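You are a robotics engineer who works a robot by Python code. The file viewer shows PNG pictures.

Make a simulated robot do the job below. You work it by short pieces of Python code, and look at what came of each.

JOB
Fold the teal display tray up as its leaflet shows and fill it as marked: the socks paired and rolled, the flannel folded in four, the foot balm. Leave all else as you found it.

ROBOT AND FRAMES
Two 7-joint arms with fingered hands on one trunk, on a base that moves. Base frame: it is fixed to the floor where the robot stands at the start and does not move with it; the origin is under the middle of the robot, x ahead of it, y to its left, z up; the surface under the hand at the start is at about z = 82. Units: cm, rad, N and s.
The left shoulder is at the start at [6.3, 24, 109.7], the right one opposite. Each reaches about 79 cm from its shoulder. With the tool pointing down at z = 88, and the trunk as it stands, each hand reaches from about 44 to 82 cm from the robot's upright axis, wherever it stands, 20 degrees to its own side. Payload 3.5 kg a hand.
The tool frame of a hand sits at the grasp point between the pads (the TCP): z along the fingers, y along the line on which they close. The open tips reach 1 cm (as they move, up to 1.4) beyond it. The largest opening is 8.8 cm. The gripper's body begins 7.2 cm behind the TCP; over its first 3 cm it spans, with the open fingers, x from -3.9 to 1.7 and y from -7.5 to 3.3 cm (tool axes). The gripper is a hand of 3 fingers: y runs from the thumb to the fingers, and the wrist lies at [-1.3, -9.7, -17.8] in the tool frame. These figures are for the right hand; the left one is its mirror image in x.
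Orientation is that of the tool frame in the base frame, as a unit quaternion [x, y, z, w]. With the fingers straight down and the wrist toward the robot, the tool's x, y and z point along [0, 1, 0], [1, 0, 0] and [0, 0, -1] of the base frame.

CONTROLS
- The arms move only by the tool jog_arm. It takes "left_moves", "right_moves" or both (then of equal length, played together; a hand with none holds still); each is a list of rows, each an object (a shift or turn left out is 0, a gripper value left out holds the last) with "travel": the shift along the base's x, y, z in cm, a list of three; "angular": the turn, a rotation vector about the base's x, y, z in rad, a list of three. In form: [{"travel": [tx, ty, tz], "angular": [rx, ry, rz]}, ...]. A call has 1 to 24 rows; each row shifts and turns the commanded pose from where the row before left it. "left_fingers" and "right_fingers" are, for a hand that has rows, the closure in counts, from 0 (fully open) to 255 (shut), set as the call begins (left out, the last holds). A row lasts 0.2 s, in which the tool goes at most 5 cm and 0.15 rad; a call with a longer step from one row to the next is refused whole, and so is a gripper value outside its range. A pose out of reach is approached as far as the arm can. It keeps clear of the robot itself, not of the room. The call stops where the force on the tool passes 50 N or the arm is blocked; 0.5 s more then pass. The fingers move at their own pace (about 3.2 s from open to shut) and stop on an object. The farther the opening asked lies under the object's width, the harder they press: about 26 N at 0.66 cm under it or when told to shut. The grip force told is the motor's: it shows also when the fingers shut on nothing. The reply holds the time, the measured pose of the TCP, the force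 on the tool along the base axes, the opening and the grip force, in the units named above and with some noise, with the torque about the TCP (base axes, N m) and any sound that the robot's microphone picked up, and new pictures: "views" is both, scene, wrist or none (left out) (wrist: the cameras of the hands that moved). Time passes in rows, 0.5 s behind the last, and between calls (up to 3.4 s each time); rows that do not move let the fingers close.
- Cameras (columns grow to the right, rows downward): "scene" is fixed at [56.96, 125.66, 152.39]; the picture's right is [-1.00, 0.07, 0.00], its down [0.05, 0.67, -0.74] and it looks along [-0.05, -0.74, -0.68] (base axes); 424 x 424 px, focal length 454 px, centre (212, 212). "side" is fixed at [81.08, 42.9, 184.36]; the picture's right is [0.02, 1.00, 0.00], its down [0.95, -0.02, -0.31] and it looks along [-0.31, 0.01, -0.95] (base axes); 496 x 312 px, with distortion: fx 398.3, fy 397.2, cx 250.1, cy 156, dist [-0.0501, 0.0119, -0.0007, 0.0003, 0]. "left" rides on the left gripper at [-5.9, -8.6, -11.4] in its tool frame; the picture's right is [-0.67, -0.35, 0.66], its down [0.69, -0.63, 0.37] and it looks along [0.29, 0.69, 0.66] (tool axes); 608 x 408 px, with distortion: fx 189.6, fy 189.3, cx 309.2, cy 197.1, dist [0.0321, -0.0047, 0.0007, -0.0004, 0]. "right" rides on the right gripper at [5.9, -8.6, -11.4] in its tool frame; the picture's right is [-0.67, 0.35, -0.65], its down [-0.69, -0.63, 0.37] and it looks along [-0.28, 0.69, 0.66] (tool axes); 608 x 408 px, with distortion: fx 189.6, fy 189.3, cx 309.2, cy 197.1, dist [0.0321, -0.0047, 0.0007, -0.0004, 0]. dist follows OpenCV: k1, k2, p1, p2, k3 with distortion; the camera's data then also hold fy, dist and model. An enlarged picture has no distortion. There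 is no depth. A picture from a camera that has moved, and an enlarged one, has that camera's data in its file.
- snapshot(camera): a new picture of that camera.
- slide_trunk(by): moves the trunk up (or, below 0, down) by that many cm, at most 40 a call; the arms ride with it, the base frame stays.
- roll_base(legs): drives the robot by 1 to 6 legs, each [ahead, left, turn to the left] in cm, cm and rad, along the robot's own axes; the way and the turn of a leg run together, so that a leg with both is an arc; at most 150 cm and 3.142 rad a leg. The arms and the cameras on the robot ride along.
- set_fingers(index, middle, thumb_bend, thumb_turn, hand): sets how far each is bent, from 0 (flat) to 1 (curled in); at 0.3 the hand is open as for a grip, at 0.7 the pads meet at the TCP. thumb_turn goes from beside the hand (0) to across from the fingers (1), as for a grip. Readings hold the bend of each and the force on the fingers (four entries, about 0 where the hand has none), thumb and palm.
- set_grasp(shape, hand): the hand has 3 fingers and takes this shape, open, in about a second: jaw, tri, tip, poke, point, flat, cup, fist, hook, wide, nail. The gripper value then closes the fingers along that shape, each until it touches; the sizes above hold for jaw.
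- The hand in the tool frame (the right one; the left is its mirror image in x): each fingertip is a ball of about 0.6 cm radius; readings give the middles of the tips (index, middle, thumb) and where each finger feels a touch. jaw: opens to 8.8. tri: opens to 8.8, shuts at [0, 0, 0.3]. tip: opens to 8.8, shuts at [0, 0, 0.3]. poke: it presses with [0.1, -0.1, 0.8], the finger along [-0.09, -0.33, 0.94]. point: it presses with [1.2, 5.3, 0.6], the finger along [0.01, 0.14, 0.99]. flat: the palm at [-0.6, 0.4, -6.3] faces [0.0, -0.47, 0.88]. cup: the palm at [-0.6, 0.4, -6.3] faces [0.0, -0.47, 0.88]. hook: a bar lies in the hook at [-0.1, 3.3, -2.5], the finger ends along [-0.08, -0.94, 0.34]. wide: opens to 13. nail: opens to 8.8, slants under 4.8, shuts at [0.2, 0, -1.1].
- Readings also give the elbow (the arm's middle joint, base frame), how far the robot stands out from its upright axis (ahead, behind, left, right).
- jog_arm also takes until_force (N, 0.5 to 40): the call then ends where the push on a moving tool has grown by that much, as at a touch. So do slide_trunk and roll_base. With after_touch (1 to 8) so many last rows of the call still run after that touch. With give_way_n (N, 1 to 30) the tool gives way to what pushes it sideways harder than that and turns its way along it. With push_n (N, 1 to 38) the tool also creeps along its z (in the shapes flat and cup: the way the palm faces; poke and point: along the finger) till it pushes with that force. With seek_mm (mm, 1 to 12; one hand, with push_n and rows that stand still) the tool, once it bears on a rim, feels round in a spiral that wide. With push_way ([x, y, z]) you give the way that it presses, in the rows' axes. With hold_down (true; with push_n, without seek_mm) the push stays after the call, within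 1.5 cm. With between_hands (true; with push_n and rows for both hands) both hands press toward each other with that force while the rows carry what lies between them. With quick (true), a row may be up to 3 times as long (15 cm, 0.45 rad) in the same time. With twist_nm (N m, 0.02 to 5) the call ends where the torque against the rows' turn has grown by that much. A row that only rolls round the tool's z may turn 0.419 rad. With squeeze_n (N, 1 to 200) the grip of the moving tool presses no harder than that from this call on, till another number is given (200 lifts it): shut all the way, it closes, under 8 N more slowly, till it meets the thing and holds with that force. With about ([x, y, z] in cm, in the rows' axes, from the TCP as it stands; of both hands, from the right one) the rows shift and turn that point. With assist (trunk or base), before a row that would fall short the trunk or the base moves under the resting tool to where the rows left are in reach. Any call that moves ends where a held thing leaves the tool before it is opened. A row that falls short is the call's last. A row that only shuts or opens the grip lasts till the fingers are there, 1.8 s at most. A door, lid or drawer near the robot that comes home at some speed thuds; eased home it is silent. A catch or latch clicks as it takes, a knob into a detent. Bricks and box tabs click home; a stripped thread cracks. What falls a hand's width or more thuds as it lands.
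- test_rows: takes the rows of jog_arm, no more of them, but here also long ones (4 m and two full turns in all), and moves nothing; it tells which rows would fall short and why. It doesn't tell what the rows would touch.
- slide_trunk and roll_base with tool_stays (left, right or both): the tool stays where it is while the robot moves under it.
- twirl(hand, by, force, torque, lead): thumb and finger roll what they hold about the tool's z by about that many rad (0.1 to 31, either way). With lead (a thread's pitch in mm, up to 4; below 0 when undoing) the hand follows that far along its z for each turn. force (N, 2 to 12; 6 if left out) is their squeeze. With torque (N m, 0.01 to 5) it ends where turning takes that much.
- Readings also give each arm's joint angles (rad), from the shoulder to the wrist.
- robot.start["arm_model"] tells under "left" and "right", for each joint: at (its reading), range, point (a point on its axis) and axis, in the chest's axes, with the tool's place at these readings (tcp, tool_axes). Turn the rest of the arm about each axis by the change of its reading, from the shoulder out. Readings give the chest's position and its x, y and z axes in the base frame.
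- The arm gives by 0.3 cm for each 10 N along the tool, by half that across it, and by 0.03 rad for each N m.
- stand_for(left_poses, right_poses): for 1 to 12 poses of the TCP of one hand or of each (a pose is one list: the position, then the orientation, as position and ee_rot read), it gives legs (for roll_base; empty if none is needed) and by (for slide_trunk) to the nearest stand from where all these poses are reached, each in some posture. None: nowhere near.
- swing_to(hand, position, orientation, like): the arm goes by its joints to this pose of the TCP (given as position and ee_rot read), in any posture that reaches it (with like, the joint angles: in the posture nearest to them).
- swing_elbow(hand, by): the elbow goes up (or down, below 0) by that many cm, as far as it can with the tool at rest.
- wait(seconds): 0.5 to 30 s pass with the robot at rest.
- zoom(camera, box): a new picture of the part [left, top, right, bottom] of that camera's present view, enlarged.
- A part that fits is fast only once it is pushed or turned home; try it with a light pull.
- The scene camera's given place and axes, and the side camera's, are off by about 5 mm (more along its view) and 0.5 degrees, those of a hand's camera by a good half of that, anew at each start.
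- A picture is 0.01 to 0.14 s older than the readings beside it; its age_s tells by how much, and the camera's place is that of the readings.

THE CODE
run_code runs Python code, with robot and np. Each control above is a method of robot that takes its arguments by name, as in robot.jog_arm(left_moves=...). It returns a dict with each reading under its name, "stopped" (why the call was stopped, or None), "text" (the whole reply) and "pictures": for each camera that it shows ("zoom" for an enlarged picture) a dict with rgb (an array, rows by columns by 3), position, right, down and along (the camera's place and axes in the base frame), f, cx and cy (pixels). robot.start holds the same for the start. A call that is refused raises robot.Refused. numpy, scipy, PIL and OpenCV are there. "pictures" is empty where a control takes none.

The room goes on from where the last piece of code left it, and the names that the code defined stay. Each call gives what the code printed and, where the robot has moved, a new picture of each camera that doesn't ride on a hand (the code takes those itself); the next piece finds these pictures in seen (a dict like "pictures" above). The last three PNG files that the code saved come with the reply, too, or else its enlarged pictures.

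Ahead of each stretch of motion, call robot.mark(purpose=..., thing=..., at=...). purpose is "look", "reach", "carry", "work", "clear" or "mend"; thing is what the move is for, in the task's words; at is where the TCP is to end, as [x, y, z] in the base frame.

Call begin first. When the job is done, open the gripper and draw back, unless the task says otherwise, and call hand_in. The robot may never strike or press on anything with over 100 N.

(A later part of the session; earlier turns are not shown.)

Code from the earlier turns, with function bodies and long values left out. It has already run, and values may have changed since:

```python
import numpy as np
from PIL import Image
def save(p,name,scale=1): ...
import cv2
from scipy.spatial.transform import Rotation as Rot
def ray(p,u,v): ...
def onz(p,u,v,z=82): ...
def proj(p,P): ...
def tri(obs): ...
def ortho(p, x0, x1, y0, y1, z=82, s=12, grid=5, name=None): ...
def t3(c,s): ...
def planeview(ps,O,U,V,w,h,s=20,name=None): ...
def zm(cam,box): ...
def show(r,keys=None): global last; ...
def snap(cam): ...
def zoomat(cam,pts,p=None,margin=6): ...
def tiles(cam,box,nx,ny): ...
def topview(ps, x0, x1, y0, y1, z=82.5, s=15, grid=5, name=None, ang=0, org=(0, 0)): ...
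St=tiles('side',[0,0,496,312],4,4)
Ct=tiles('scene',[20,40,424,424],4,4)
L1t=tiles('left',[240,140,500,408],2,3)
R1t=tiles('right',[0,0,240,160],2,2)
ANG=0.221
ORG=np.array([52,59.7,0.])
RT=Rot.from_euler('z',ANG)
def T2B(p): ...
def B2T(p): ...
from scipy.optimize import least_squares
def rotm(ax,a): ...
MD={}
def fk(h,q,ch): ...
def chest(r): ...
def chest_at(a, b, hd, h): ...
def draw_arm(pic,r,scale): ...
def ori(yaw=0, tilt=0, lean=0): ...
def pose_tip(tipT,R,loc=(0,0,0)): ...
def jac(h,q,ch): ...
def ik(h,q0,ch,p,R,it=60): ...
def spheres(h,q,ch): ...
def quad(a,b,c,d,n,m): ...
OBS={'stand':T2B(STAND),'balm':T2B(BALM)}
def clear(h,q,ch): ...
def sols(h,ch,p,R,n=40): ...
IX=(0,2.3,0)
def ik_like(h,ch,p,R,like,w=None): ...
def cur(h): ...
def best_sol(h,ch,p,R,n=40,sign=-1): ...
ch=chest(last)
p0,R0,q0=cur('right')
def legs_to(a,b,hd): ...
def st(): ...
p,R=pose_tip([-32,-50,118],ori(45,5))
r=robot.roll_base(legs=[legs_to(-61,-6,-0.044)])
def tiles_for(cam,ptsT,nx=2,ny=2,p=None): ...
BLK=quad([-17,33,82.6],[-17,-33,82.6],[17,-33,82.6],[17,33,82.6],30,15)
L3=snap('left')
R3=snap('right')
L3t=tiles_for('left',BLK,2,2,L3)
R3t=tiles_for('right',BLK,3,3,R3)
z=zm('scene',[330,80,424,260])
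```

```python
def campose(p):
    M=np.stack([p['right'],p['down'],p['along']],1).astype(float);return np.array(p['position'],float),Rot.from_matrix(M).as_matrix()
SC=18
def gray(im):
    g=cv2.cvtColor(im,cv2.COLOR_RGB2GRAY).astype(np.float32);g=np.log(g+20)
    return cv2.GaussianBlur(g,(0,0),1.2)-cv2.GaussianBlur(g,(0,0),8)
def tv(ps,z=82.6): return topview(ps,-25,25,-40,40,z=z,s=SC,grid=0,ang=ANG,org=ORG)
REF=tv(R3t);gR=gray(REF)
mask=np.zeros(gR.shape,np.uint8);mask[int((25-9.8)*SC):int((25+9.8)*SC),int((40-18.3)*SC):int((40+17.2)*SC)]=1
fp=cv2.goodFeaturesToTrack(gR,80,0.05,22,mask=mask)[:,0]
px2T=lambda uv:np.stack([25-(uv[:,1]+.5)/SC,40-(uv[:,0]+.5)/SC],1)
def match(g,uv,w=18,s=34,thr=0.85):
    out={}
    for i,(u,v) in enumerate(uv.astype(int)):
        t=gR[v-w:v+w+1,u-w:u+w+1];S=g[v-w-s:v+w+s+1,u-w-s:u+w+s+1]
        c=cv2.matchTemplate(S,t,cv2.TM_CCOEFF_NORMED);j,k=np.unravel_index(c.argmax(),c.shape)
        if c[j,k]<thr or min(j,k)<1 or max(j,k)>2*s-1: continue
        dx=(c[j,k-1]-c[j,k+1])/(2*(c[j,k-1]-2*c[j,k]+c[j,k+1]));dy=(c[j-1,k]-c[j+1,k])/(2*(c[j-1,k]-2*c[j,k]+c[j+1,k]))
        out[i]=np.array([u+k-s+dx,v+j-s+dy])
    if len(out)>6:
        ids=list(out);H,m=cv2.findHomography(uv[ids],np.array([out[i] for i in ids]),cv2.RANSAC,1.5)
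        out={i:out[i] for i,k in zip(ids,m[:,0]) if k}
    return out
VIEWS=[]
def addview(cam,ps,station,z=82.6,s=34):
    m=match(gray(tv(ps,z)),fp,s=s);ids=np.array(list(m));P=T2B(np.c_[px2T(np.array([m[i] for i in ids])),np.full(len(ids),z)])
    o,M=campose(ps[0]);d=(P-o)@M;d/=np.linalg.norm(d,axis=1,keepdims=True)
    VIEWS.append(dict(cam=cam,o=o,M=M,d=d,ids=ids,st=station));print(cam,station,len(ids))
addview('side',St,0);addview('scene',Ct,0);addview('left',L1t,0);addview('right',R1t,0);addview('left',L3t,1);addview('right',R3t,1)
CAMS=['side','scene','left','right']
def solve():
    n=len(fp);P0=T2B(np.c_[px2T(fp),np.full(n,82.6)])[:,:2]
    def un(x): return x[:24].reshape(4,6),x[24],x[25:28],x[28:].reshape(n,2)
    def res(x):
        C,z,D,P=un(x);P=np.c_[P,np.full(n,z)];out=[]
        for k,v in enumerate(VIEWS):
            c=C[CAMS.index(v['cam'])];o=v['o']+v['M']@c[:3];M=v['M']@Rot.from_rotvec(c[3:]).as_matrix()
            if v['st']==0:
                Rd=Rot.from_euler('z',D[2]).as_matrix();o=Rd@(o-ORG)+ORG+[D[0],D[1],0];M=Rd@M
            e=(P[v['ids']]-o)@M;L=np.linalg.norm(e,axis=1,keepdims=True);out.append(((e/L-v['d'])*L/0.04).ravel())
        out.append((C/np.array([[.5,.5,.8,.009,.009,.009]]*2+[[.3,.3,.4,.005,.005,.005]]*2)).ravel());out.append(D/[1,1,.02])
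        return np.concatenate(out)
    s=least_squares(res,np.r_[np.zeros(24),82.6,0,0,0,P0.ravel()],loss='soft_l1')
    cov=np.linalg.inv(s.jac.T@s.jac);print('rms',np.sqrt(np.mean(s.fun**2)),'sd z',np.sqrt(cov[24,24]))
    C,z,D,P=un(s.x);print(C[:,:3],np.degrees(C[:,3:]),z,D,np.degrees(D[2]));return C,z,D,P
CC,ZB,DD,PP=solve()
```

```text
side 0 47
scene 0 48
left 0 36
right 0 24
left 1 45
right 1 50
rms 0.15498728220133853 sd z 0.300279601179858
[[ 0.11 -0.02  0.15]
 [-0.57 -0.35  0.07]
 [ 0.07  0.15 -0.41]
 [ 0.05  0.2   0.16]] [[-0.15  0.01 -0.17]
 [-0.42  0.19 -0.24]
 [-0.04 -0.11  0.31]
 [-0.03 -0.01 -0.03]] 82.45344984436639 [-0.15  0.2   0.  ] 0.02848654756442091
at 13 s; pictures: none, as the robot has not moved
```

```python
from scipy.spatial.transform import Slerp
from scipy.interpolate import PchipInterpolator
def fix(p,cam):
    c=CC[CAMS.index(cam)];o,M=campose(p);o=o+M@c[:3];M=M@Rot.from_rotvec(c[3:]).as_matrix()
    if cam in('side','scene'):
        Rd=Rot.from_euler('z',DD[2]).as_matrix();o=Rd@(o-ORG)+ORG+[DD[0],DD[1],0];M=Rd@M
    q=dict(p);q.update(position=o,right=M[:,0],down=M[:,1],along=M[:,2]);return q
def snap(cam): return fix(robot.snapshot(camera=cam)['pictures'][cam],cam)
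def zm(cam,box): return fix(robot.zoom(camera=cam,box=[float(b) for b in box])['pictures']['zoom'],cam)
def curve(wps,step=3.5,astep=0.12,smooth=True):
    # dense curve through waypoints; returns function of s in [0,1] and the rows it needs
    P=np.array([w[0] for w in wps]);Rs=Rot.from_matrix([w[1] for w in wps])
    d=np.maximum(np.linalg.norm(np.diff(P,axis=0),axis=1)/step,(Rs[1:]*Rs[:-1].inv()).magnitude()/astep)+1e-3
    s=np.r_[0,np.cumsum(d)];L=s[-1];s/=L
    f=PchipInterpolator(s,P) if smooth and len(wps)>2 else (lambda t:np.stack([np.interp(t,s,P[:,k]) for k in range(3)],-1))
    sl=Slerp(s,Rs)
    return (lambda t:(f(t),sl(np.clip(t,0,1)).as_matrix())),L
def mkrows(P,R):
    return [{'travel':[round(float(v),4) for v in P[i+1]-P[i]],'angular':[round(float(v),5) for v in Rot.from_matrix(R[i+1]@R[i].T).as_rotvec()]} for i in range(len(P)-1)]
def plan(left=None,right=None,step=3.5,astep=0.11,n=None,smooth=True,ease=True,verbose=True):
    cs={h:curve([cur(h)[:2]]+list(w),step,astep,smooth) for h,w in(('left',left),('right',right)) if w}
    N=n or max(2,int(np.ceil(max(c[1] for c in cs.values()))))
    while True:
        t=np.linspace(0,1,N+1)
        if ease: t=0.55*t+0.45*(3*t**2-2*t**3)
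        tr={h:c[0](t) for h,c in cs.items()};rows={h:mkrows(*tr[h]) for h in tr}
        if all(np.linalg.norm(r['travel'])<4.95 and np.linalg.norm(r['angular'])<0.148 for h in rows for r in rows[h]):break
        N+=1
    if verbose:
        for h in tr:
            q=cur(h)[2];ch=chest(last);worst=(99,);mm=9;me=0;lo,hi=MD[h]['rng'].T
            for i in range(1,N+1):
                q,e=ik(h,q,ch,tr[h][0][i],tr[h][1][i]);c=clear(h,q,ch);me=max(me,e)
                if c[0]<worst[0]:worst=c+(i,)
                mm=min(mm,np.minimum(q-lo,hi-q).min())
            print(' sim',h,N,'rows; worst',worst,'margin %.2f err %.2f'%(mm,me),'q',q,'elb',B2T(fk(h,q,ch)[2][3]));SIMQ[h]=q
    return {h+'_moves':rows[h] for h in rows}
SIMQ={}
def test(mv):
    t=robot.test_rows(**mv);print(' test:',t['text'].split('\n')[0][:400] if 'short' in t['text'] else t['text'][:120]);return t
def run(mv,**kw):
    N=len(next(iter(mv.values())))
    for i in range(0,N,24):
        r=robot.jog_arm(**{k:v[i:i+24] for k,v in mv.items()},**kw);show(r)
        if r['stopped']:break
    st();return r
def mark(purpose,thing,p): robot.mark(purpose=purpose,thing=thing,at=[round(float(v),1) for v in p])
mv=plan(left=[pose_tip([0,22,116],ori(-10,0))],right=[pose_tip([-3,-17,117],ori(70,5))]);t=test(mv);print(t['text'])
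def simtrunk(h0,h1,qs):
    x,y,th=last['robot x, y, heading'];a,b,_=B2T([x,y,0])
    for h in qs:
        q=qs[h];p,R,_,_=fk(h,q,chest_at(a,b,th-ANG,h0))
        for hh in np.linspace(h0,h1,6):
            ch=chest_at(a,b,th-ANG,hh);q,e=ik(h,q,ch,p+[0,0,hh-h0],R);print('  ',h,hh,clear(h,q,ch),q,B2T(fk(h,q,ch)[2][3]),round(e,2))
simtrunk(12,-8,SIMQ)
```

```text
sim left 7 rows; worst (20.5, 'cam', 'stand', 4) margin 0.04 err 4.65 q [-1.11  2.53  1.19  1.28  2.16 -0.96  0.6 ] elb [-38.41  36.37 136.49]
 sim right 7 rows; worst (17.1, 'palm', 'stand', 1) margin 0.43 err 0.00 q [ 1.6   0.86 -1.14  1.18  2.43 -1.37 -0.25] elb [-29.88 -42.49 128.31]
 test: every row is in reach
left fingertips at the last pose, as now bent (base frame): [[52.0, 80.7, 116.0], [52.0, 82.1, 115
every row is in reach
left fingertips at the last pose, as now bent (base frame): [[52.0, 80.7, 116.0], [52.0, 82.1, 115.9], [42.0, 80.8, 116.1]]
right fingertips at the last pose, as now bent (base frame): [[52.9, 47.3, 117.3], [54.3, 47.2, 117.2], [52.2, 37.4, 116.5]]
   left 12.0 (23.8, 'cam', 'stand') [-1.11  2.53  1.19  1.28  2.16 -0.96  0.6 ] [-38.7   36.21 136.81] 0.0
   left 8.0 (20.6, 'cam', 'stand') [-1.04  2.46  1.19  1.36  2.12 -0.97  0.66] [-38.39  37.23 132.74] 0.0
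   left 4.0 (17.7, 'cam', 'stand') [-0.97  2.4   1.19  1.44  2.08 -0.99  0.71] [-38.07  38.19 128.46] 0.0
   left 0.0 (15.2, 'cam', 'stand') [-0.9   2.35  1.2   1.5   2.05 -1.03  0.76] [-37.72  39.11 123.98] 0.0
   left -4.0 (13.4, 'cam', 'stand') [-0.83  2.29  1.21  1.57  2.03 -1.07  0.8 ] [-37.35  39.97 119.31] 0.0
   left -8.0 (12.5, 'cam', 'stand') [-0.77  2.23  1.23  1.62  2.01 -1.11  0.84] [-36.95  40.78 114.47] 0.0
   right 12.0 (18.8, 'fore', 'stand') [ 1.6   0.86 -1.14  1.18  2.43 -1.37 -0.25] [-30.18 -42.65 128.55] 0.0
   right 8.0 (15.9, 'fore', 'stand') [ 1.64  0.92 -1.13  1.27  2.42 -1.35 -0.2 ] [-29.4  -43.84 124.37] 0.0
   right 4.0 (13.4, 'upper', 'stand') [ 1.67  0.97 -1.12  1.35  2.4  -1.34 -0.16] [-28.62 -44.9  120.16] 0.0
   right 0.0 (11.5, 'upper', 'stand') [ 1.71  1.02 -1.11  1.43  2.39 -1.33 -0.12] [-27.84 -45.83 115.91] 0.0
   right -4.0 (10.0, 'upper', 'stand') [ 1.75  1.06 -1.09  1.5   2.38 -1.32 -0.07] [-27.06 -46.67 111.62] 0.0
   right -8.0 (8.2, 'upper', 'stand') [ 1.79  1.11 -1.08  1.56  2.37 -1.32 -0.03] [-26.29 -47.41 107.28] 0.0
at 13 s; pictures: scene, side
```

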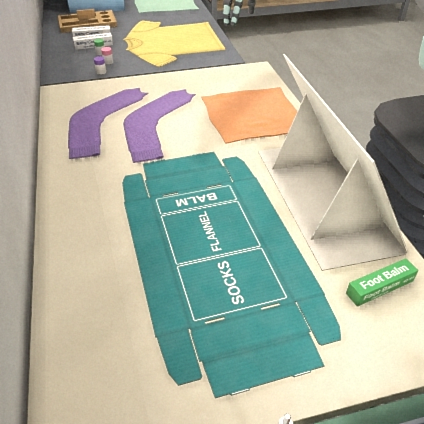

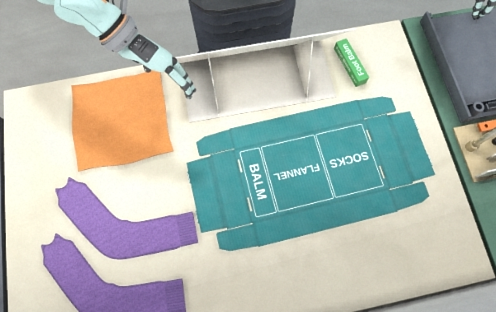

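```python
def simswing(h,p,R,like):
    ch=chest(last);q0=cur(h)[2];q1,e=ik(h,like,ch,p,R,200);print('goal',q1,round(e,2),B2T(fk(h,q1,ch)[2][3]))
    w=(99,)
    for t in np.linspace(0,1,11):
        q=q0+(q1-q0)*t;c=clear(h,q,ch)
        if c[0]<w[0]:w=c
        if round(t*10)%2==0: print('   ',B2T(fk(h,q,ch)[0]),c)
    return q1,w
pL,RL=pose_tip([1,22,116],ori(-10,0))
q1,w=simswing('left',pL,RL,[1.3,0.8,-0.9,1.2,1.8,-1.3,0.6])
simtrunk(12,-8,{'left':q1})
if w[0]>10:
    mark('reach','teal display tray',pL)
    r=robot.swing_to(hand='left',position=pL.tolist(),orientation=Rot.from_matrix(RL).as_quat().tolist(),like=q1.tolist());show(r)
    pr=pose_tip([-3,-17,117],ori(70,5));mark('reach','teal display tray',pr[0])
    run(plan(right=[pr]))
    simtrunk(12,-8,{h:cur(h)[2] for h in('left','right')})
```

```text
goal [ 1.38  1.16 -0.92  1.43  1.76 -1.48  0.88] 0.01 [-32.8   38.28 126.45]
    [-19.99  35.09 117.55] (24.5, 'palm', 'stand')
    [-16.52  36.75 116.04] (25.2, 'cam', 'stand')
    [-12.16  35.55 114.13] (23.9, 'cam', 'stand')
    [ -7.36  31.83 112.98] (22.1, 'cam', 'stand')
    [ -2.84  26.78 113.42] (21.0, 'cam', 'stand')
    [  1.  22. 116.] (22.2, 'cam', 'stand')
   left 12.0 (22.3, 'cam', 'stand') [ 1.38  1.16 -0.92  1.43  1.76 -1.48  0.88] [-33.07  38.12 126.77] 0.0
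   left 8.0 (19.2, 'cam', 'stand') [ 1.41  1.22 -0.91  1.51  1.77 -1.5   0.92] [-32.54  38.96 122.63] 0.0
   left 4.0 (16.4, 'cam', 'stand') [ 1.43  1.27 -0.88  1.58  1.79 -1.52  0.95] [-32.01  39.71 118.47] 0.0
   left 0.0 (14.2, 'cam', 'stand') [ 1.46  1.32 -0.86  1.64  1.8  -1.53  0.99] [-31.5   40.38 114.3 ] 0.0
   left -4.0 (12.7, 'cam', 'stand') [ 1.49  1.37 -0.84  1.7   1.82 -1.55  1.02] [-30.99  40.98 110.11] 0.0
   left -8.0 (12.3, 'cam', 'stand') [ 1.52  1.42 -0.82  1.75  1.85 -1.57  1.05] [-30.5   41.52 105.89] 0.0
t 16.2 stopped None
  left [48.21, 81.33, 115.99] [0.69, 0.724, 0.0, 0.0] F [0.7, 0.4, -1.9] w 8.76 gf 0.1 elb [11.6, 90.0, 126.3]
  right [44.31, 28.61, 117.97] [0.274, 0.961, 0.042, 0.011] F [0.0, -0.3, -1.3] w 8.79 gf 0.0 elb [21.2, -3.9, 132.0]
 sim right 5 rows; worst (17.3, 'palm', 'stand', 1) margin 0.42 err 0.01 q [ 1.62  0.86 -1.16  1.18  2.45 -1.36 -0.25] elb [-29.83 -42.66 128.49]
t 18.2 stopped None
  left [48.23, 81.42, 116.01] [0.69, 0.724, 0.0, 0.0] F [0.8, -0.9, -1.6] w 8.76 gf 0.1 elb [11.5, 90.0, 126.3]
  right [52.87, 42.62, 116.98] [0.065, 0.997, 0.045, 0.003] F [-0.9, 0.7, -0.7] w 8.79 gf 0.0 elb [32.1, 11.4, 128.3]
   right joints allow a turn about the tool's z of [2.793, -0.698]
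 robot T [-60.92  -5.28] -0.036 trunk [-29.9, 15.5]
  left T [  1.08  22.02 116.01] q [ 1.38  1.17 -0.92  1.44  1.76 -1.49  0.88] elbT [-32.87  38.44 126.3 ] (22.2, 'cam', 'stand')
  right T [ -2.9  -16.86 116.98] q [ 1.6   0.87 -1.13  1.21  2.42 -1.35 -0.23] elbT [-30.   -42.76 128.3 ] (18.5, 'fore', 'stand')
   left 12.0 (22.4, 'cam', 'stand') [ 1.38  1.17 -0.92  1.44  1.76 -1.49  0.88] [-33.19  38.21 126.86] 0.0
   left 8.0 (19.3, 'cam', 'stand') [ 1.41  1.22 -0.9   1.51  1.77 -1.5   0.92] [-32.66  39.04 122.72] 0.0
   left 4.0 (16.5, 'cam', 'stand') [ 1.43  1.28 -0.88  1.58  1.79 -1.52  0.96] [-32.13  39.78 118.57] 0.0
   left 0.0 (14.2, 'cam', 'stand') [ 1.46  1.33 -0.86  1.64  1.81 -1.54  0.99] [-31.62  40.44 114.39] 0.0
   left -4.0 (12.7, 'cam', 'stand') [ 1.49  1.38 -0.83  1.7   1.83 -1.55  1.02] [-31.12  41.04 110.2 ] 0.0
   left -8.0 (12.1, 'cam', 'stand') [ 1.52  1.42 -0.81  1.75  1.85 -1.57  1.05] [-30.63  41.56 105.99] 0.0
   right 12.0 (19.0, 'fore', 'stand') [ 1.6   0.87 -1.13  1.21  2.42 -1.35 -0.23] [-30.38 -42.99 128.64] 0.0
   right 8.0 (16.1, 'fore', 'stand') [ 1.64  0.93 -1.12  1.3   2.4  -1.33 -0.19] [-29.59 -44.13 124.47] 0.0
   right 4.0 (13.6, 'fore', 'stand') [ 1.67  0.98 -1.11  1.38  2.39 -1.32 -0.14] [-28.8  -45.15 120.26] 0.0
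   right 0.0 (11.6, 'fore', 'stand') [ 1.71  1.03 -1.1   1.46  2.37 -1.31 -0.1 ] [-28.01 -46.05 116.01] 0.0
   right -4.0 (10.1, 'upper', 'stand') [ 1.75  1.07 -1.09  1.53  2.36 -1.31 -0.05] [-27.22 -46.85 111.72] 0.0
   right -8.0 (8.4, 'upper', 'stand') [ 1.79  1.11 -1.07  1.59  2.36 -1.31 -0.01] [-26.44 -47.57 107.38] 0.0
at 18 s; pictures: scene, side
```

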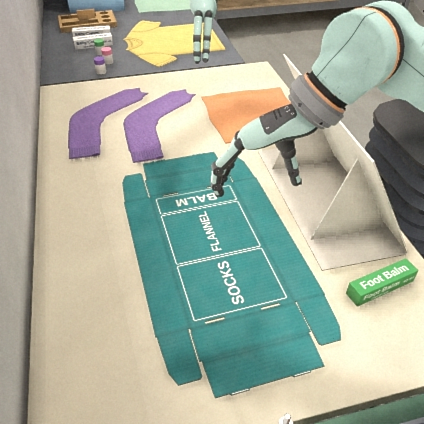

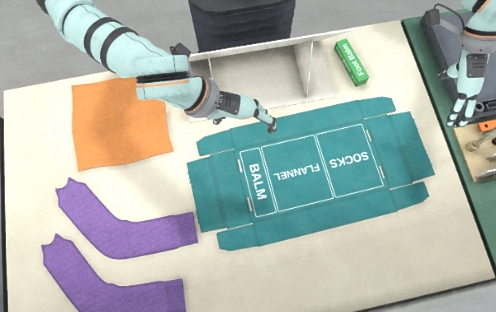

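```python
L4t=tiles_for('left',BLK,2,2);R4t=tiles_for('right',BLK,3,2)
mark('reach','teal display tray',T2B([1,22,96]))
r=robot.set_grasp(shape='nail',hand='left');print({k:r[k] for k in r if k.startswith('left')})
r=robot.slide_trunk(by=-20);show(r);st();print(r['chest position'],r['chest axes'])
p=cur('left')[0]
z=zoomat('scene',p+np.array([[7,0,8],[-7,0,-2]]));save(z,'z1.png',2)
```

```text
{'left_position': [48.21, 81.39, 116.04], 'left_ee_rot': [0.69, 0.724, 0.0, 0.0], 'left_ft_force': [1.0, -0.8, -1.6], 'left_wrist_torque': [0.15, 0.2, -0.1], 'left_grip_width': 8.79, 'left_finger_force': 0.0, 'left_shape': 'nail', 'left_bend': [0.3, 0.92, 0.33, 0.97], 'left_finger forces': [0.1, 0.1, 0.1, 0.0, 0.0, 0.0], 'left_fingertips': [[-0.11, 4.86, 0.21], [0.67, -0.25, -3.82], [0.05, -4.97, 0.15]], 'left_joint angles': [1.384, 1.169, -0.918, 1.443, 1.761, -1.489, 0.883], 'left_elbow': [11.5, 90.0, 126.3]}
t 22.3 stopped None
  left [47.96, 81.36, 96.25] [0.69, 0.724, 0.001, 0.001] F [1.9, -0.2, -1.5] w 8.79 gf 0.1 elb [13.6, 94.4, 104.8]
  right [52.64, 42.45, 97.28] [0.066, 0.997, 0.045, 0.005] F [0.4, 0.5, -1.8] w 8.79 gf 0.1 elb [38.7, 8.5, 102.5]
 robot T [-60.93  -5.28] -0.036 trunk [-9.9, 35.5]
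  left T [ 0.81 22.02 96.25] q [ 1.51  1.45 -0.73  1.8   1.87 -1.62  1.09] elbT [-29.86  42.27 104.8 ] (11.2, 'upper', 'stand')
  right T [ -3.16 -16.97  97.28] q [ 1.66  1.05 -0.76  1.64  2.25 -1.53  0.17] elbT [-24.2  -47.04 102.5 ] (6.3, 'upper', 'stand')
[0.84, 42.5, 100.85] [[0.9286, 0.1739, -0.3277], [-0.1842, 0.9829, -0.0005], [0.322, 0.0608, 0.9448]]
at 22 s; pictures: scene, side, z1.png
```

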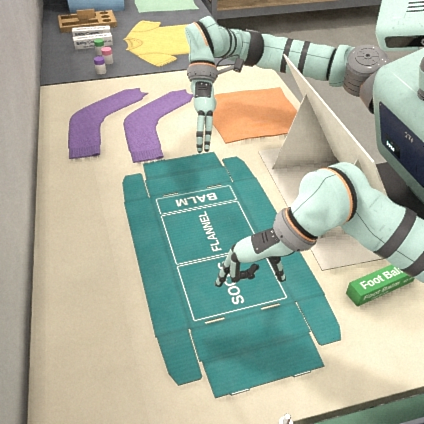

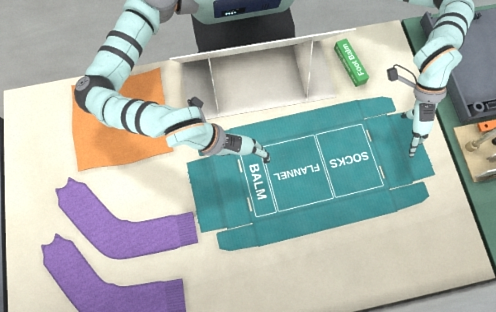

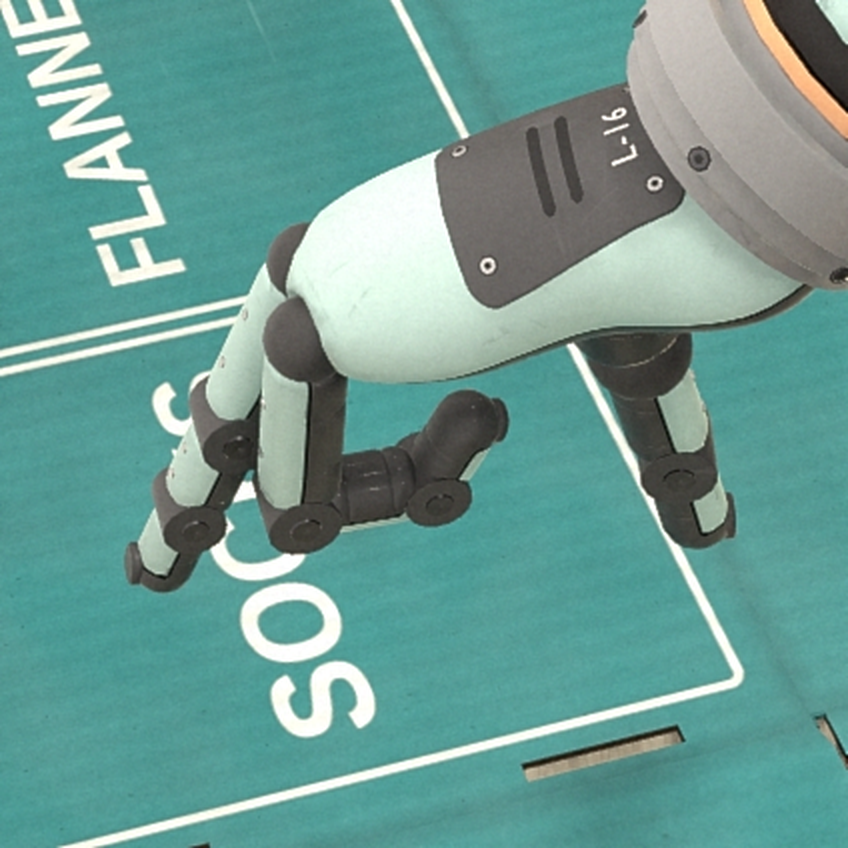

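```python
addview('left',L4t,1);addview('right',R4t,1)
for v,cam in ((VIEWS[-2],'left'),(VIEWS[-1],'right')):
    # these tiles were already corrected: take the correction out again for the fit
    c=CC[CAMS.index(cam)];v['M']=v['M']@Rot.from_rotvec(c[3:]).as_matrix().T;v['o']=v['o']-v['M']@c[:3]
CC,ZB,DD,PP=solve()
REFT=tv([fix(p,'right') for p in R3t],ZB);Image.fromarray(topview([fix(p,'right') for p in R3t],-20,20,-35,35,z=ZB,s=20,grid=5,ang=ANG,org=ORG)).save('o1.png')
wl=[pose_tip([12,17,91],ori(-5,-6),IX),pose_tip([18.0,14,85.0],ori(0,-8),IX)]
wr=[pose_tip([-0.5,-12,90],ori(76,0)),pose_tip([0,-11,84.1],ori(78,-1))]
mv=plan(left=wl,right=wr);test(mv)
print(clear('right',SIMQ['right'],chest(last)),clear('left',SIMQ['left'],chest(last)))
def clear2(h,q,ch):
    S,N=spheres(h,q,ch);O=OBS['stand'];d=np.linalg.norm(S[:,None,:3]-O[None],axis=2).min(1)-S[:,3];return round(float(d.min()),1),N[d.argmin()]
print([clear2(h,SIMQ[h],chest(last)) for h in SIMQ])
```

```text
left 1 40
right 1 45
rms 0.17850163790124832 sd z 0.24389247142224438
[[ 0.24  0.06  0.17]
 [-0.34 -0.32 -0.03]
 [ 0.19  0.21 -0.41]
 [ 0.1   0.21  0.14]] [[-0.1  -0.05 -0.31]
 [-0.47  0.1  -0.35]
 [-0.12 -0.2   0.2 ]
 [-0.02 -0.03 -0.19]] 82.31904487302135 [-0.01  0.18  0.  ] 0.026955185142053053
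 sim left 6 rows; worst (3.5, 'upper', 'stand', 6) margin 0.80 err 0.01 q [ 1.69  0.77 -0.93  0.91  1.56 -1.56  0.96] elb [-17.79  25.98 100.01]
 sim right 6 rows; worst (1.9, 'upper', 'stand', 6) margin 0.63 err 0.00 q [ 1.56  0.74 -0.88  1.39  2.06 -1.49 -0.07] elb [-20.69 -40.33  96.16]
 test: every row is in reach
left fingertips at the last pose, as now bent (base frame): [[69.2, 77.9, 84.2], [64.6, 77.6, 89.0
(1.9, 'upper', 'stand') (3.5, 'upper', 'stand')
[(3.5, 'upper'), (1.9, 'upper')]
at 22 s; pictures: scene, side, o1.png
```

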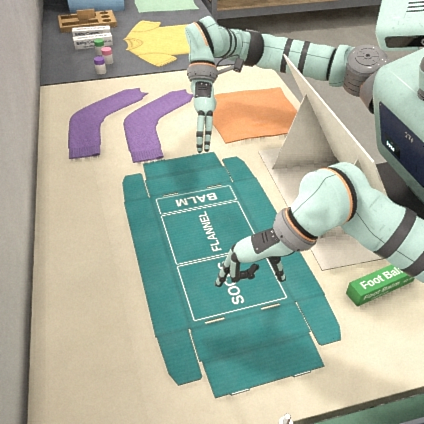

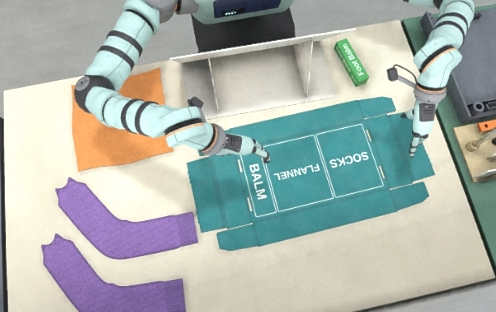

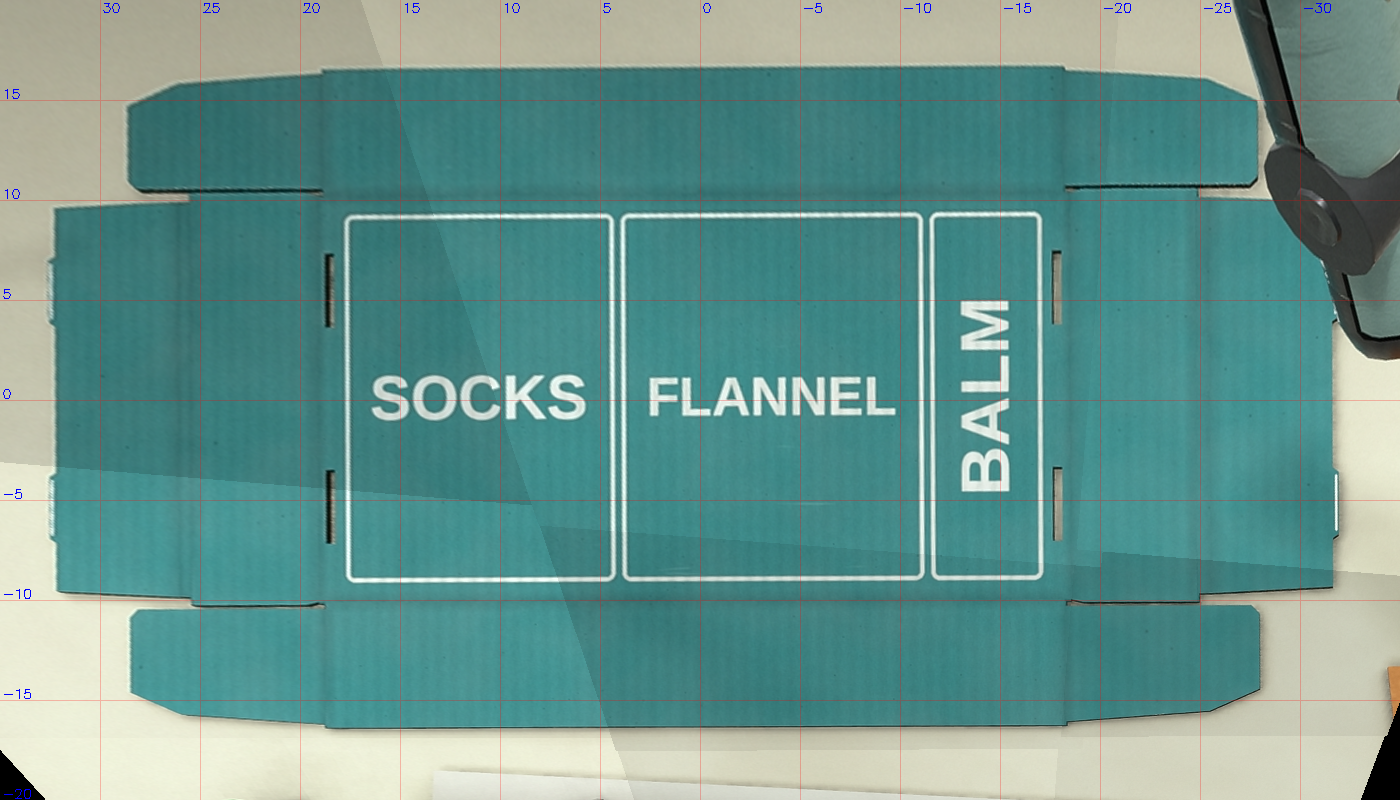

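```python
ZB=82.35
wl=[pose_tip([12,17,91],ori(-8,-6),IX),pose_tip([18.2,14.3,85.2],ori(-6,-8),IX)]
wr=[pose_tip([-2.5,-14,90],ori(80,1)),pose_tip([-2,-12.8,84.3],ori(84,1))]
mv=plan(left=wl,right=wr,n=9);test(mv)
print([clear2(h,SIMQ[h],chest(last)) for h in SIMQ])
mark('reach','teal display tray',wl[-1][0])
r=run(mv,left_fingers=135)
print([clear2(h,cur(h)[2],chest(last)) for h in SIMQ]);print(r['left_fingertips'],r['left_bend'])
mark('work','teal display tray',T2B([-2,-12.8,83.2]))
r=robot.jog_arm(right_moves=[{}]*6,push_n=15,hold_down=True);show(r);st();print(r['right_fingertips'],r['right_finger forces']);print(r['left_fingertips'],r['left_bend'])
p=cur('left')[0]
z=zoomat('scene',p+np.array([[5,0,5],[-5,0,-3]]));save(z,'z1.png',2)
z=zoomat('left',T2B(quad([13,11,82.3],[20,11,82.3],[20,17,85],[13,17,85],2,2)));save(z,'z2.png',2)
```

```text
sim left 9 rows; worst (3.6, 'upper', 'stand', 9) margin 0.77 err 0.00 q [ 1.69  0.78 -0.9   0.87  1.59 -1.53  0.8 ] elb [-17.83  26.13 100.  ]
 sim right 9 rows; worst (3.0, 'upper', 'stand', 9) margin 0.61 err 0.01 q [ 1.5   0.8  -0.83  1.47  2.15 -1.52 -0.16] elb [-21.8  -42.52  95.41]
 test: every row is in reach
left fingertips at the last pose, as now bent (base frame): [[69.3, 78.0, 84.4], [64.7, 78.1, 89.2
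[(3.6, 'upper'), (3.0, 'upper')]
t 24.8 stopped None
  left [64.6, 77.33, 85.33] [0.665, 0.744, -0.056, -0.048] F [-0.7, 0.5, -1.0] w 4.26 gf 0.2 elb [28.8, 81.2, 100.0]
  right [53.05, 46.78, 84.04] [-0.058, 0.998, 0.006, -0.004] F [0.2, -1.0, -2.0] w 8.79 gf 0.0 elb [39.9, 13.5, 95.4]
   left joints allow a turn about the tool's z of [0.524, -0.873]
   right joints allow a turn about the tool's z of [2.967, -1.047]
 robot T [-60.92  -5.28] -0.036 trunk [-9.9, 35.5]
  left T [16.16 14.44 85.33] q [ 1.69  0.77 -0.89  0.86  1.59 -1.54  0.79] elbT [-17.92  26.06 100.  ] (3.4, 'upper', 'stand')
  right T [ -1.81 -12.84  84.04] q [ 1.5   0.81 -0.83  1.49  2.14 -1.52 -0.15] elbT [-21.93 -42.42  95.4 ] (3.0, 'upper', 'stand')
[(3.4, 'upper'), (3.0, 'upper')]
[[-0.11, 2.78, -1.13], [0.61, -0.23, -3.93], [-0.12, -2.66, -1.22]] [0.59, 0.93, 0.38, 1.0]
t 26.5 stopped None
  left [64.52, 77.27, 85.35] [0.665, 0.744, -0.055, -0.048] F [-0.3, 0.4, -1.3] w 4.26 gf 0.1 elb [28.9, 81.1, 99.9]
  right [53.05, 46.8, 83.06] [-0.058, 0.998, 0.017, 0.001] F [1.0, -1.9, 16.7] w 8.79 gf 0.0 elb [39.7, 13.3, 94.5]
   left_mean force [-0.43, 0.43, -1.32]
   right_mean force [0.49, -1.3, 10.3]
   right_still pressing with 15
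   right_touch [None, [-0.81, 5.21, 0.9], [0.05, -5.14, 0.56]]
   right joints allow a turn about the tool's z of [2.967, -1.047]
 robot T [-60.92  -5.28] -0.036 trunk [-9.9, 35.5]
  left T [16.07 14.4  85.35] q [ 1.69  0.76 -0.89  0.85  1.59 -1.53  0.79] elbT [-17.85  25.94  99.9 ] (3.4, 'upper', 'stand')
  right T [ -1.8  -12.82  83.06] q [ 1.47  0.8  -0.82  1.49  2.12 -1.49 -0.18] elbT [-22.17 -42.58  94.5 ] (3.2, 'upper', 'stand')
[[0.46, 4.96, 0.18], [-0.96, 5.07, 0.31], [0.03, -5.06, 0.01]] [0.0, 13.9, 0.0, 0.1, 3.9, 0.0]
[[-0.11, 2.78, -1.13], [0.61, -0.23, -3.93], [-0.12, -2.66, -1.22]] [0.59, 0.93, 0.38, 1.0]
at 26 s; pictures: scene, side, z1.png, z2.png
```

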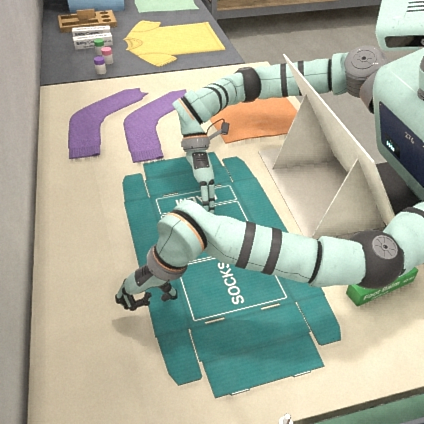

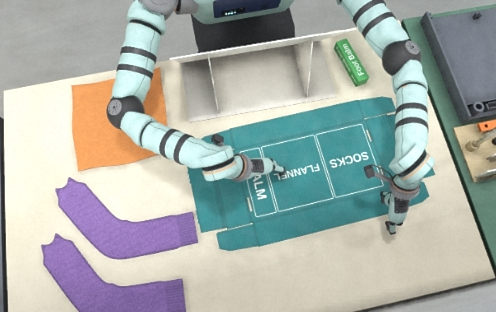

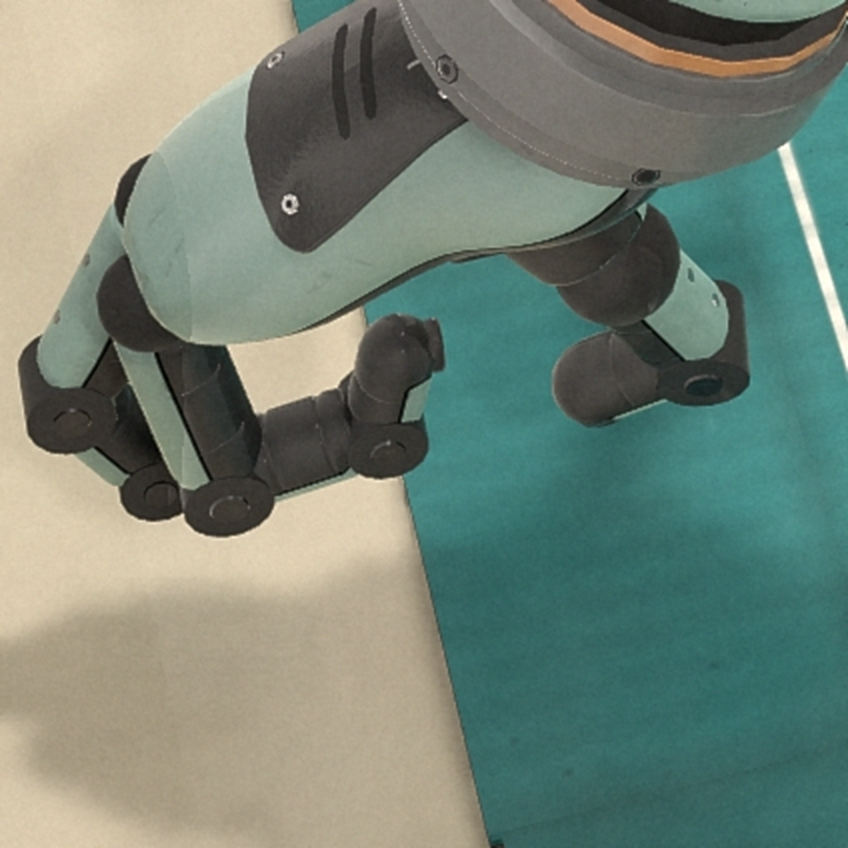

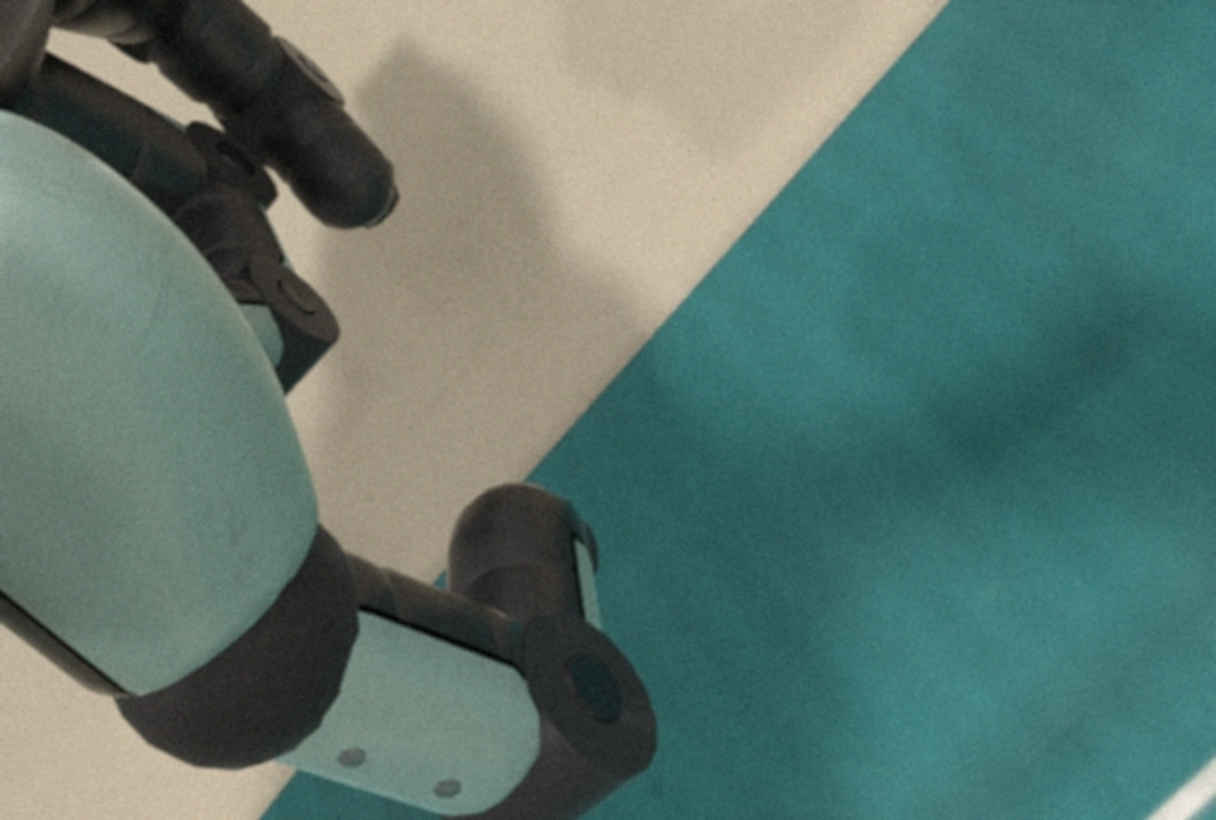

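```python
p,R,q=cur('left')
z=zoomat('scene',p+np.array([[5,0,5],[-5,0,-3]]))
def ontool(z,u,v,x,h='left'):
    p,R,_=cur(h);o,r=ray(z,u,v);o=R.T@(o-p);r=R.T@r;return o+r*(x-o[0])/r[0]
for nm,u,v,x in [('mid PIP',227,510,1.5),('mid DIP',388,452,1.35),('idx DIP',155,494,0.55),('idx PIP',72,420,0.6),('th IP',703,384,0.65),('th tip',598,382,-0.12),('mid tip',395,352,0.61)]:
    t=ontool(z,u/2,v/2,x);print(nm,t,B2T(p+R@t))
def tips(h,r=None):
    r=r or last;p=np.array(r[h+'_position']);R=Rot.from_quat(r[h+'_ee_rot']).as_matrix();return B2T(p+np.array(r[h+'_fingertips'])@R.T)
print(tips('left'))
L5=snap('left');L5t=tiles('left',[200,0,608,408],2,2)
topview(L5t,5,25,0,30,z=82.33,s=35,grid=1,ang=ANG,org=ORG,name='o1.png');
```

```text
mid PIP [ 1.5   2.86 -2.24] [19.36 15.55 87.15]
mid DIP [ 1.35  0.35 -2.53] [16.92 15.67 87.8 ]
idx DIP [ 0.55  4.04 -1.75] [20.35 14.49 86.49]
idx PIP [ 0.6   4.66 -4.01] [21.3  14.44 88.64]
th IP [ 0.65 -4.28 -1.46] [12.14 15.49 87.42]
th tip [-0.12 -2.66 -1.07] [13.59 14.55 86.79]
mid tip [ 0.61 -0.14 -3.87] [16.56 14.96 89.19]
[[18.95 13.97 86.06]
 [16.48 14.97 89.27]
 [13.61 14.55 86.94]]
at 26 s; pictures: o1.png
```

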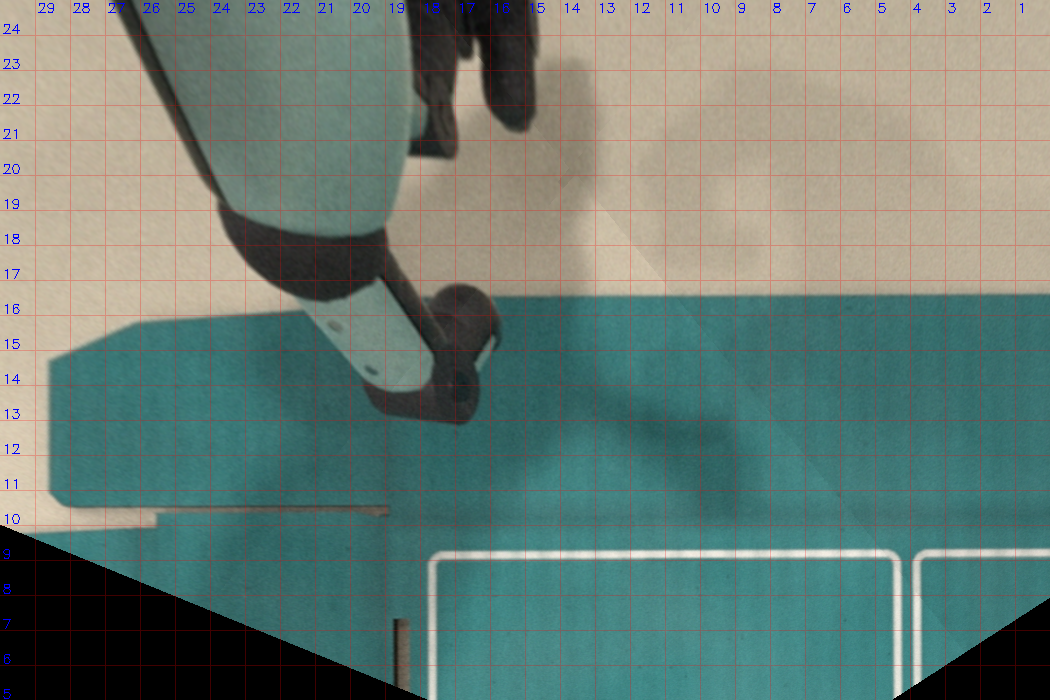

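```python
IXn=np.array([-0.11,2.78,-1.13])
w=[pose_tip([17.9,14,83.35],ori(-6,-8),IXn)]
mark('reach','teal display tray',w[0][0])
r=run(plan(left=w,n=3));print(tips('left'),r['left_finger forces'])
r=robot.jog_arm(left_moves=[{}]*5,push_n=3);show(r);print(tips('left'),r['left_finger forces'],r['left_fingertips'])
def look(cam,c,d=5,name='z1.png',scale=2,dz=None):
    c=np.array(c,float);d=np.ones(3)*d
    if dz is not None:d[2]=dz
    P=T2B(c+d*np.array([[i,j,k] for i in(-1,1) for j in(-1,1) for k in(-1,1)]))
    z=zoomat(cam,P,margin=0)
    if name: save(z,name,scale)
    return z
look('left',[17.5,14,83],2,'z1.png');look('scene',[16.5,14,84],3,'z2.png');
```

```text
sim left 3 rows; worst (3.2, 'palm', 'table', 3) margin 0.85 err 0.02 q [ 1.61  0.8  -0.91  0.97  1.56 -1.49  0.84] elb [-18.4   27.37  98.31]
t 28.2 stopped None
  left [63.53, 77.24, 82.54] [0.662, 0.747, -0.051, -0.044] F [-0.6, -0.8, -0.3] w 4.26 gf 0.0 elb [27.8, 82.7, 98.1]
  right [53.08, 46.8, 83.08] [-0.057, 0.998, 0.017, 0.001] F [1.7, -2.8, 15.3] w 8.79 gf 0.0 elb [39.7, 13.3, 94.5]
   right_still pressing with 15
   right_touch [None, [-0.76, 5.27, 1.05], [-0.04, -5.05, 0.63]]
   left joints allow a turn about the tool's z of [0.698, -1.047]
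 robot T [-60.92  -5.28] -0.036 trunk [-9.9, 35.5]
  left T [15.09 14.59 82.54] q [ 1.61  0.81 -0.9   0.97  1.55 -1.49  0.85] elbT [-18.57  27.75  98.1 ] (3.2, 'palm', 'table')
  right T [ -1.77 -12.82  83.08] q [ 1.47  0.8  -0.82  1.49  2.11 -1.49 -0.18] elbT [-22.17 -42.58  94.5 ] (3.2, 'upper', 'stand')
[[17.98 14.19 83.29]
 [15.45 15.17 86.46]
 [12.62 14.72 84.11]] [0.1, 0.1, 0.1, 0.0, 0.1, 0.0]
t 29.7 stopped None
  left [63.45, 77.2, 81.98] [0.662, 0.747, -0.051, -0.044] F [-0.8, -0.5, 0.4] w 4.26 gf 0.0 elb [27.7, 82.8, 97.8]
  right [53.06, 46.8, 83.05] [-0.057, 0.998, 0.016, 0.001] F [0.8, -2.7, 14.6] w 8.32 gf 0.0 elb [39.7, 13.3, 94.5]
   left_mean force [-0.61, -0.46, 0.17]
   right_mean force [0.98, -2.4, 14.55]
   right_still pressing with 15
   right_touch [None, [-0.73, 5.34, 0.89], [0.05, -5.01, 0.63]]
   left joints allow a turn about the tool's z of [0.698, -1.047]
[[17.89 14.17 82.73]
 [15.37 15.15 85.9 ]
 [12.54 14.7  83.55]] [0.0, 0.0, 0.1, 0.0, 0.0, 0.0] [[-0.11, 2.78, -1.13], [0.61, -0.23, -3.93], [-0.12, -2.66, -1.22]]
at 30 s; pictures: scene, side, z1.png, z2.png
```

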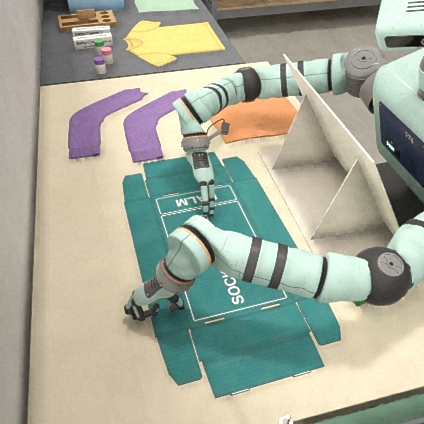

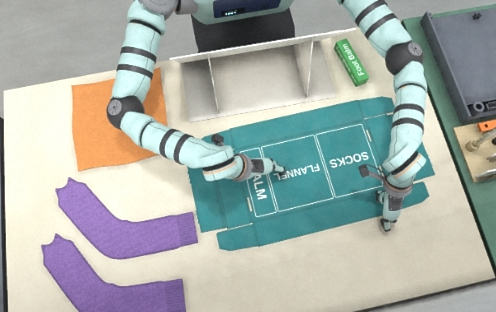

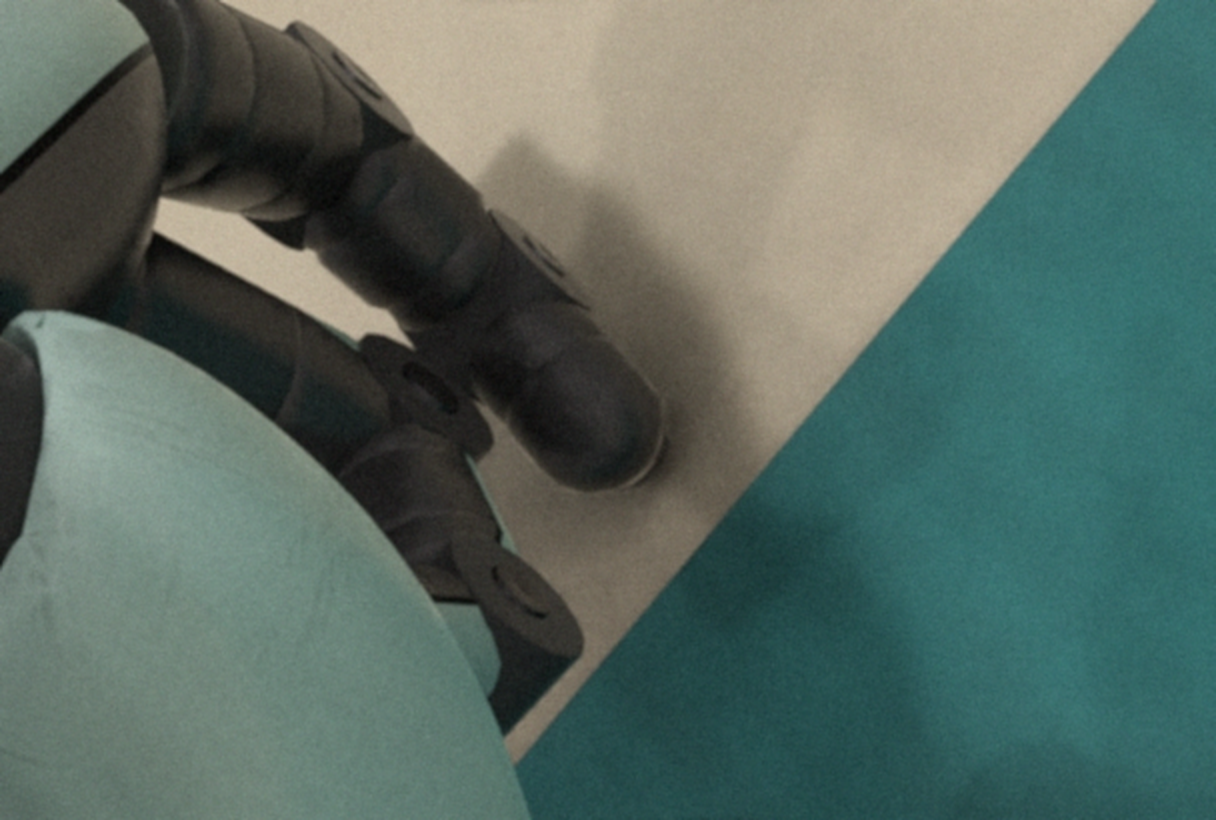

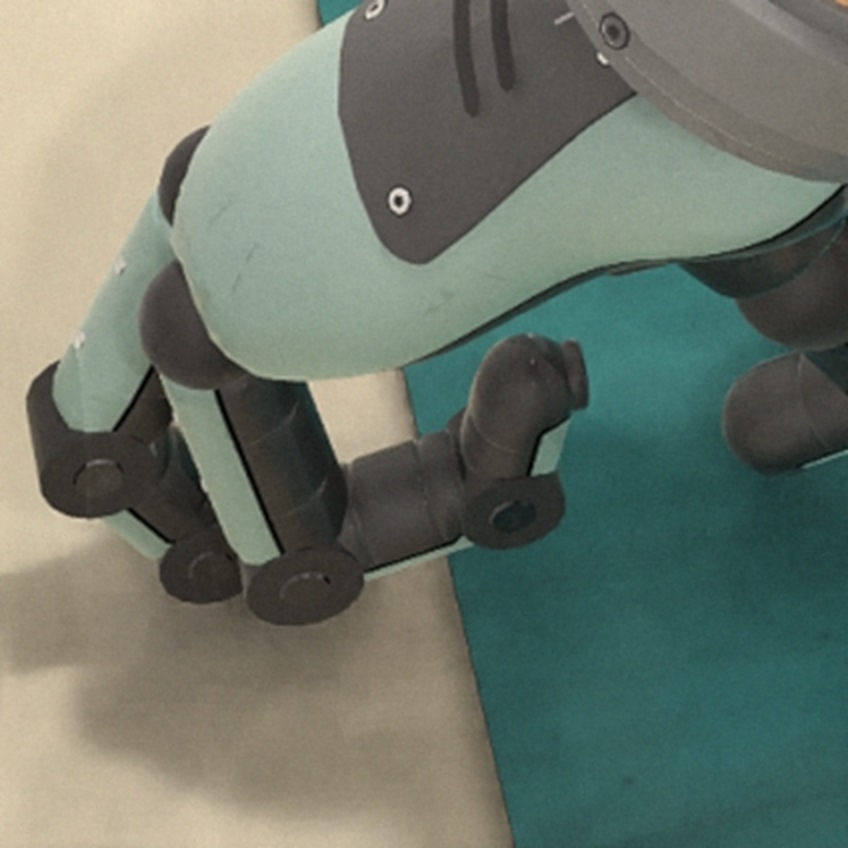

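```python
def tT(v): return [float(x) for x in RT.apply(np.array(v,float))]
mark('work','teal display tray',cur('left')[0]+tT([-1,0,-0.1]))
r=robot.jog_arm(left_moves=[{}]*4+[{'travel':tT([-0.2,0,0])}]*5+[{}],push_n=4);show(r);print(tips('left'),r['left_finger forces'],r['left_fingertips'])
look('left',[17,14,83],2,'z1.png');look('scene',[16.5,22,83],6,'z2.png');
```

```text
t 32.2 stopped None
  left [62.51, 76.95, 81.95] [0.662, 0.747, -0.049, -0.042] F [4.1, -0.3, 4.5] w 4.24 gf 0.0 elb [27.0, 83.8, 97.6]
  right [53.07, 46.77, 83.08] [-0.057, 0.998, 0.014, 0.001] F [1.2, -2.5, 15.1] w 8.01 gf 0.0 elb [39.7, 13.4, 94.6]
   left_touch [[-0.32, 2.49, -0.52], None, None]
   right_still pressing with 15
   right_touch [None, [-0.81, 5.34, 0.89], [0.32, -5.34, 0.6]]
   left joints allow a turn about the tool's z of [0.698, -1.222]
[[16.88 14.25 82.73]
 [14.37 15.11 85.88]
 [11.56 14.66 83.5 ]] [5.8, 0.1, 0.0, 0.0, 0.0, 0.0] [[0.01, 2.73, -1.14], [0.61, -0.23, -3.93], [-0.12, -2.66, -1.22]]
at 33 s; pictures: scene, side, z1.png, z2.png
```

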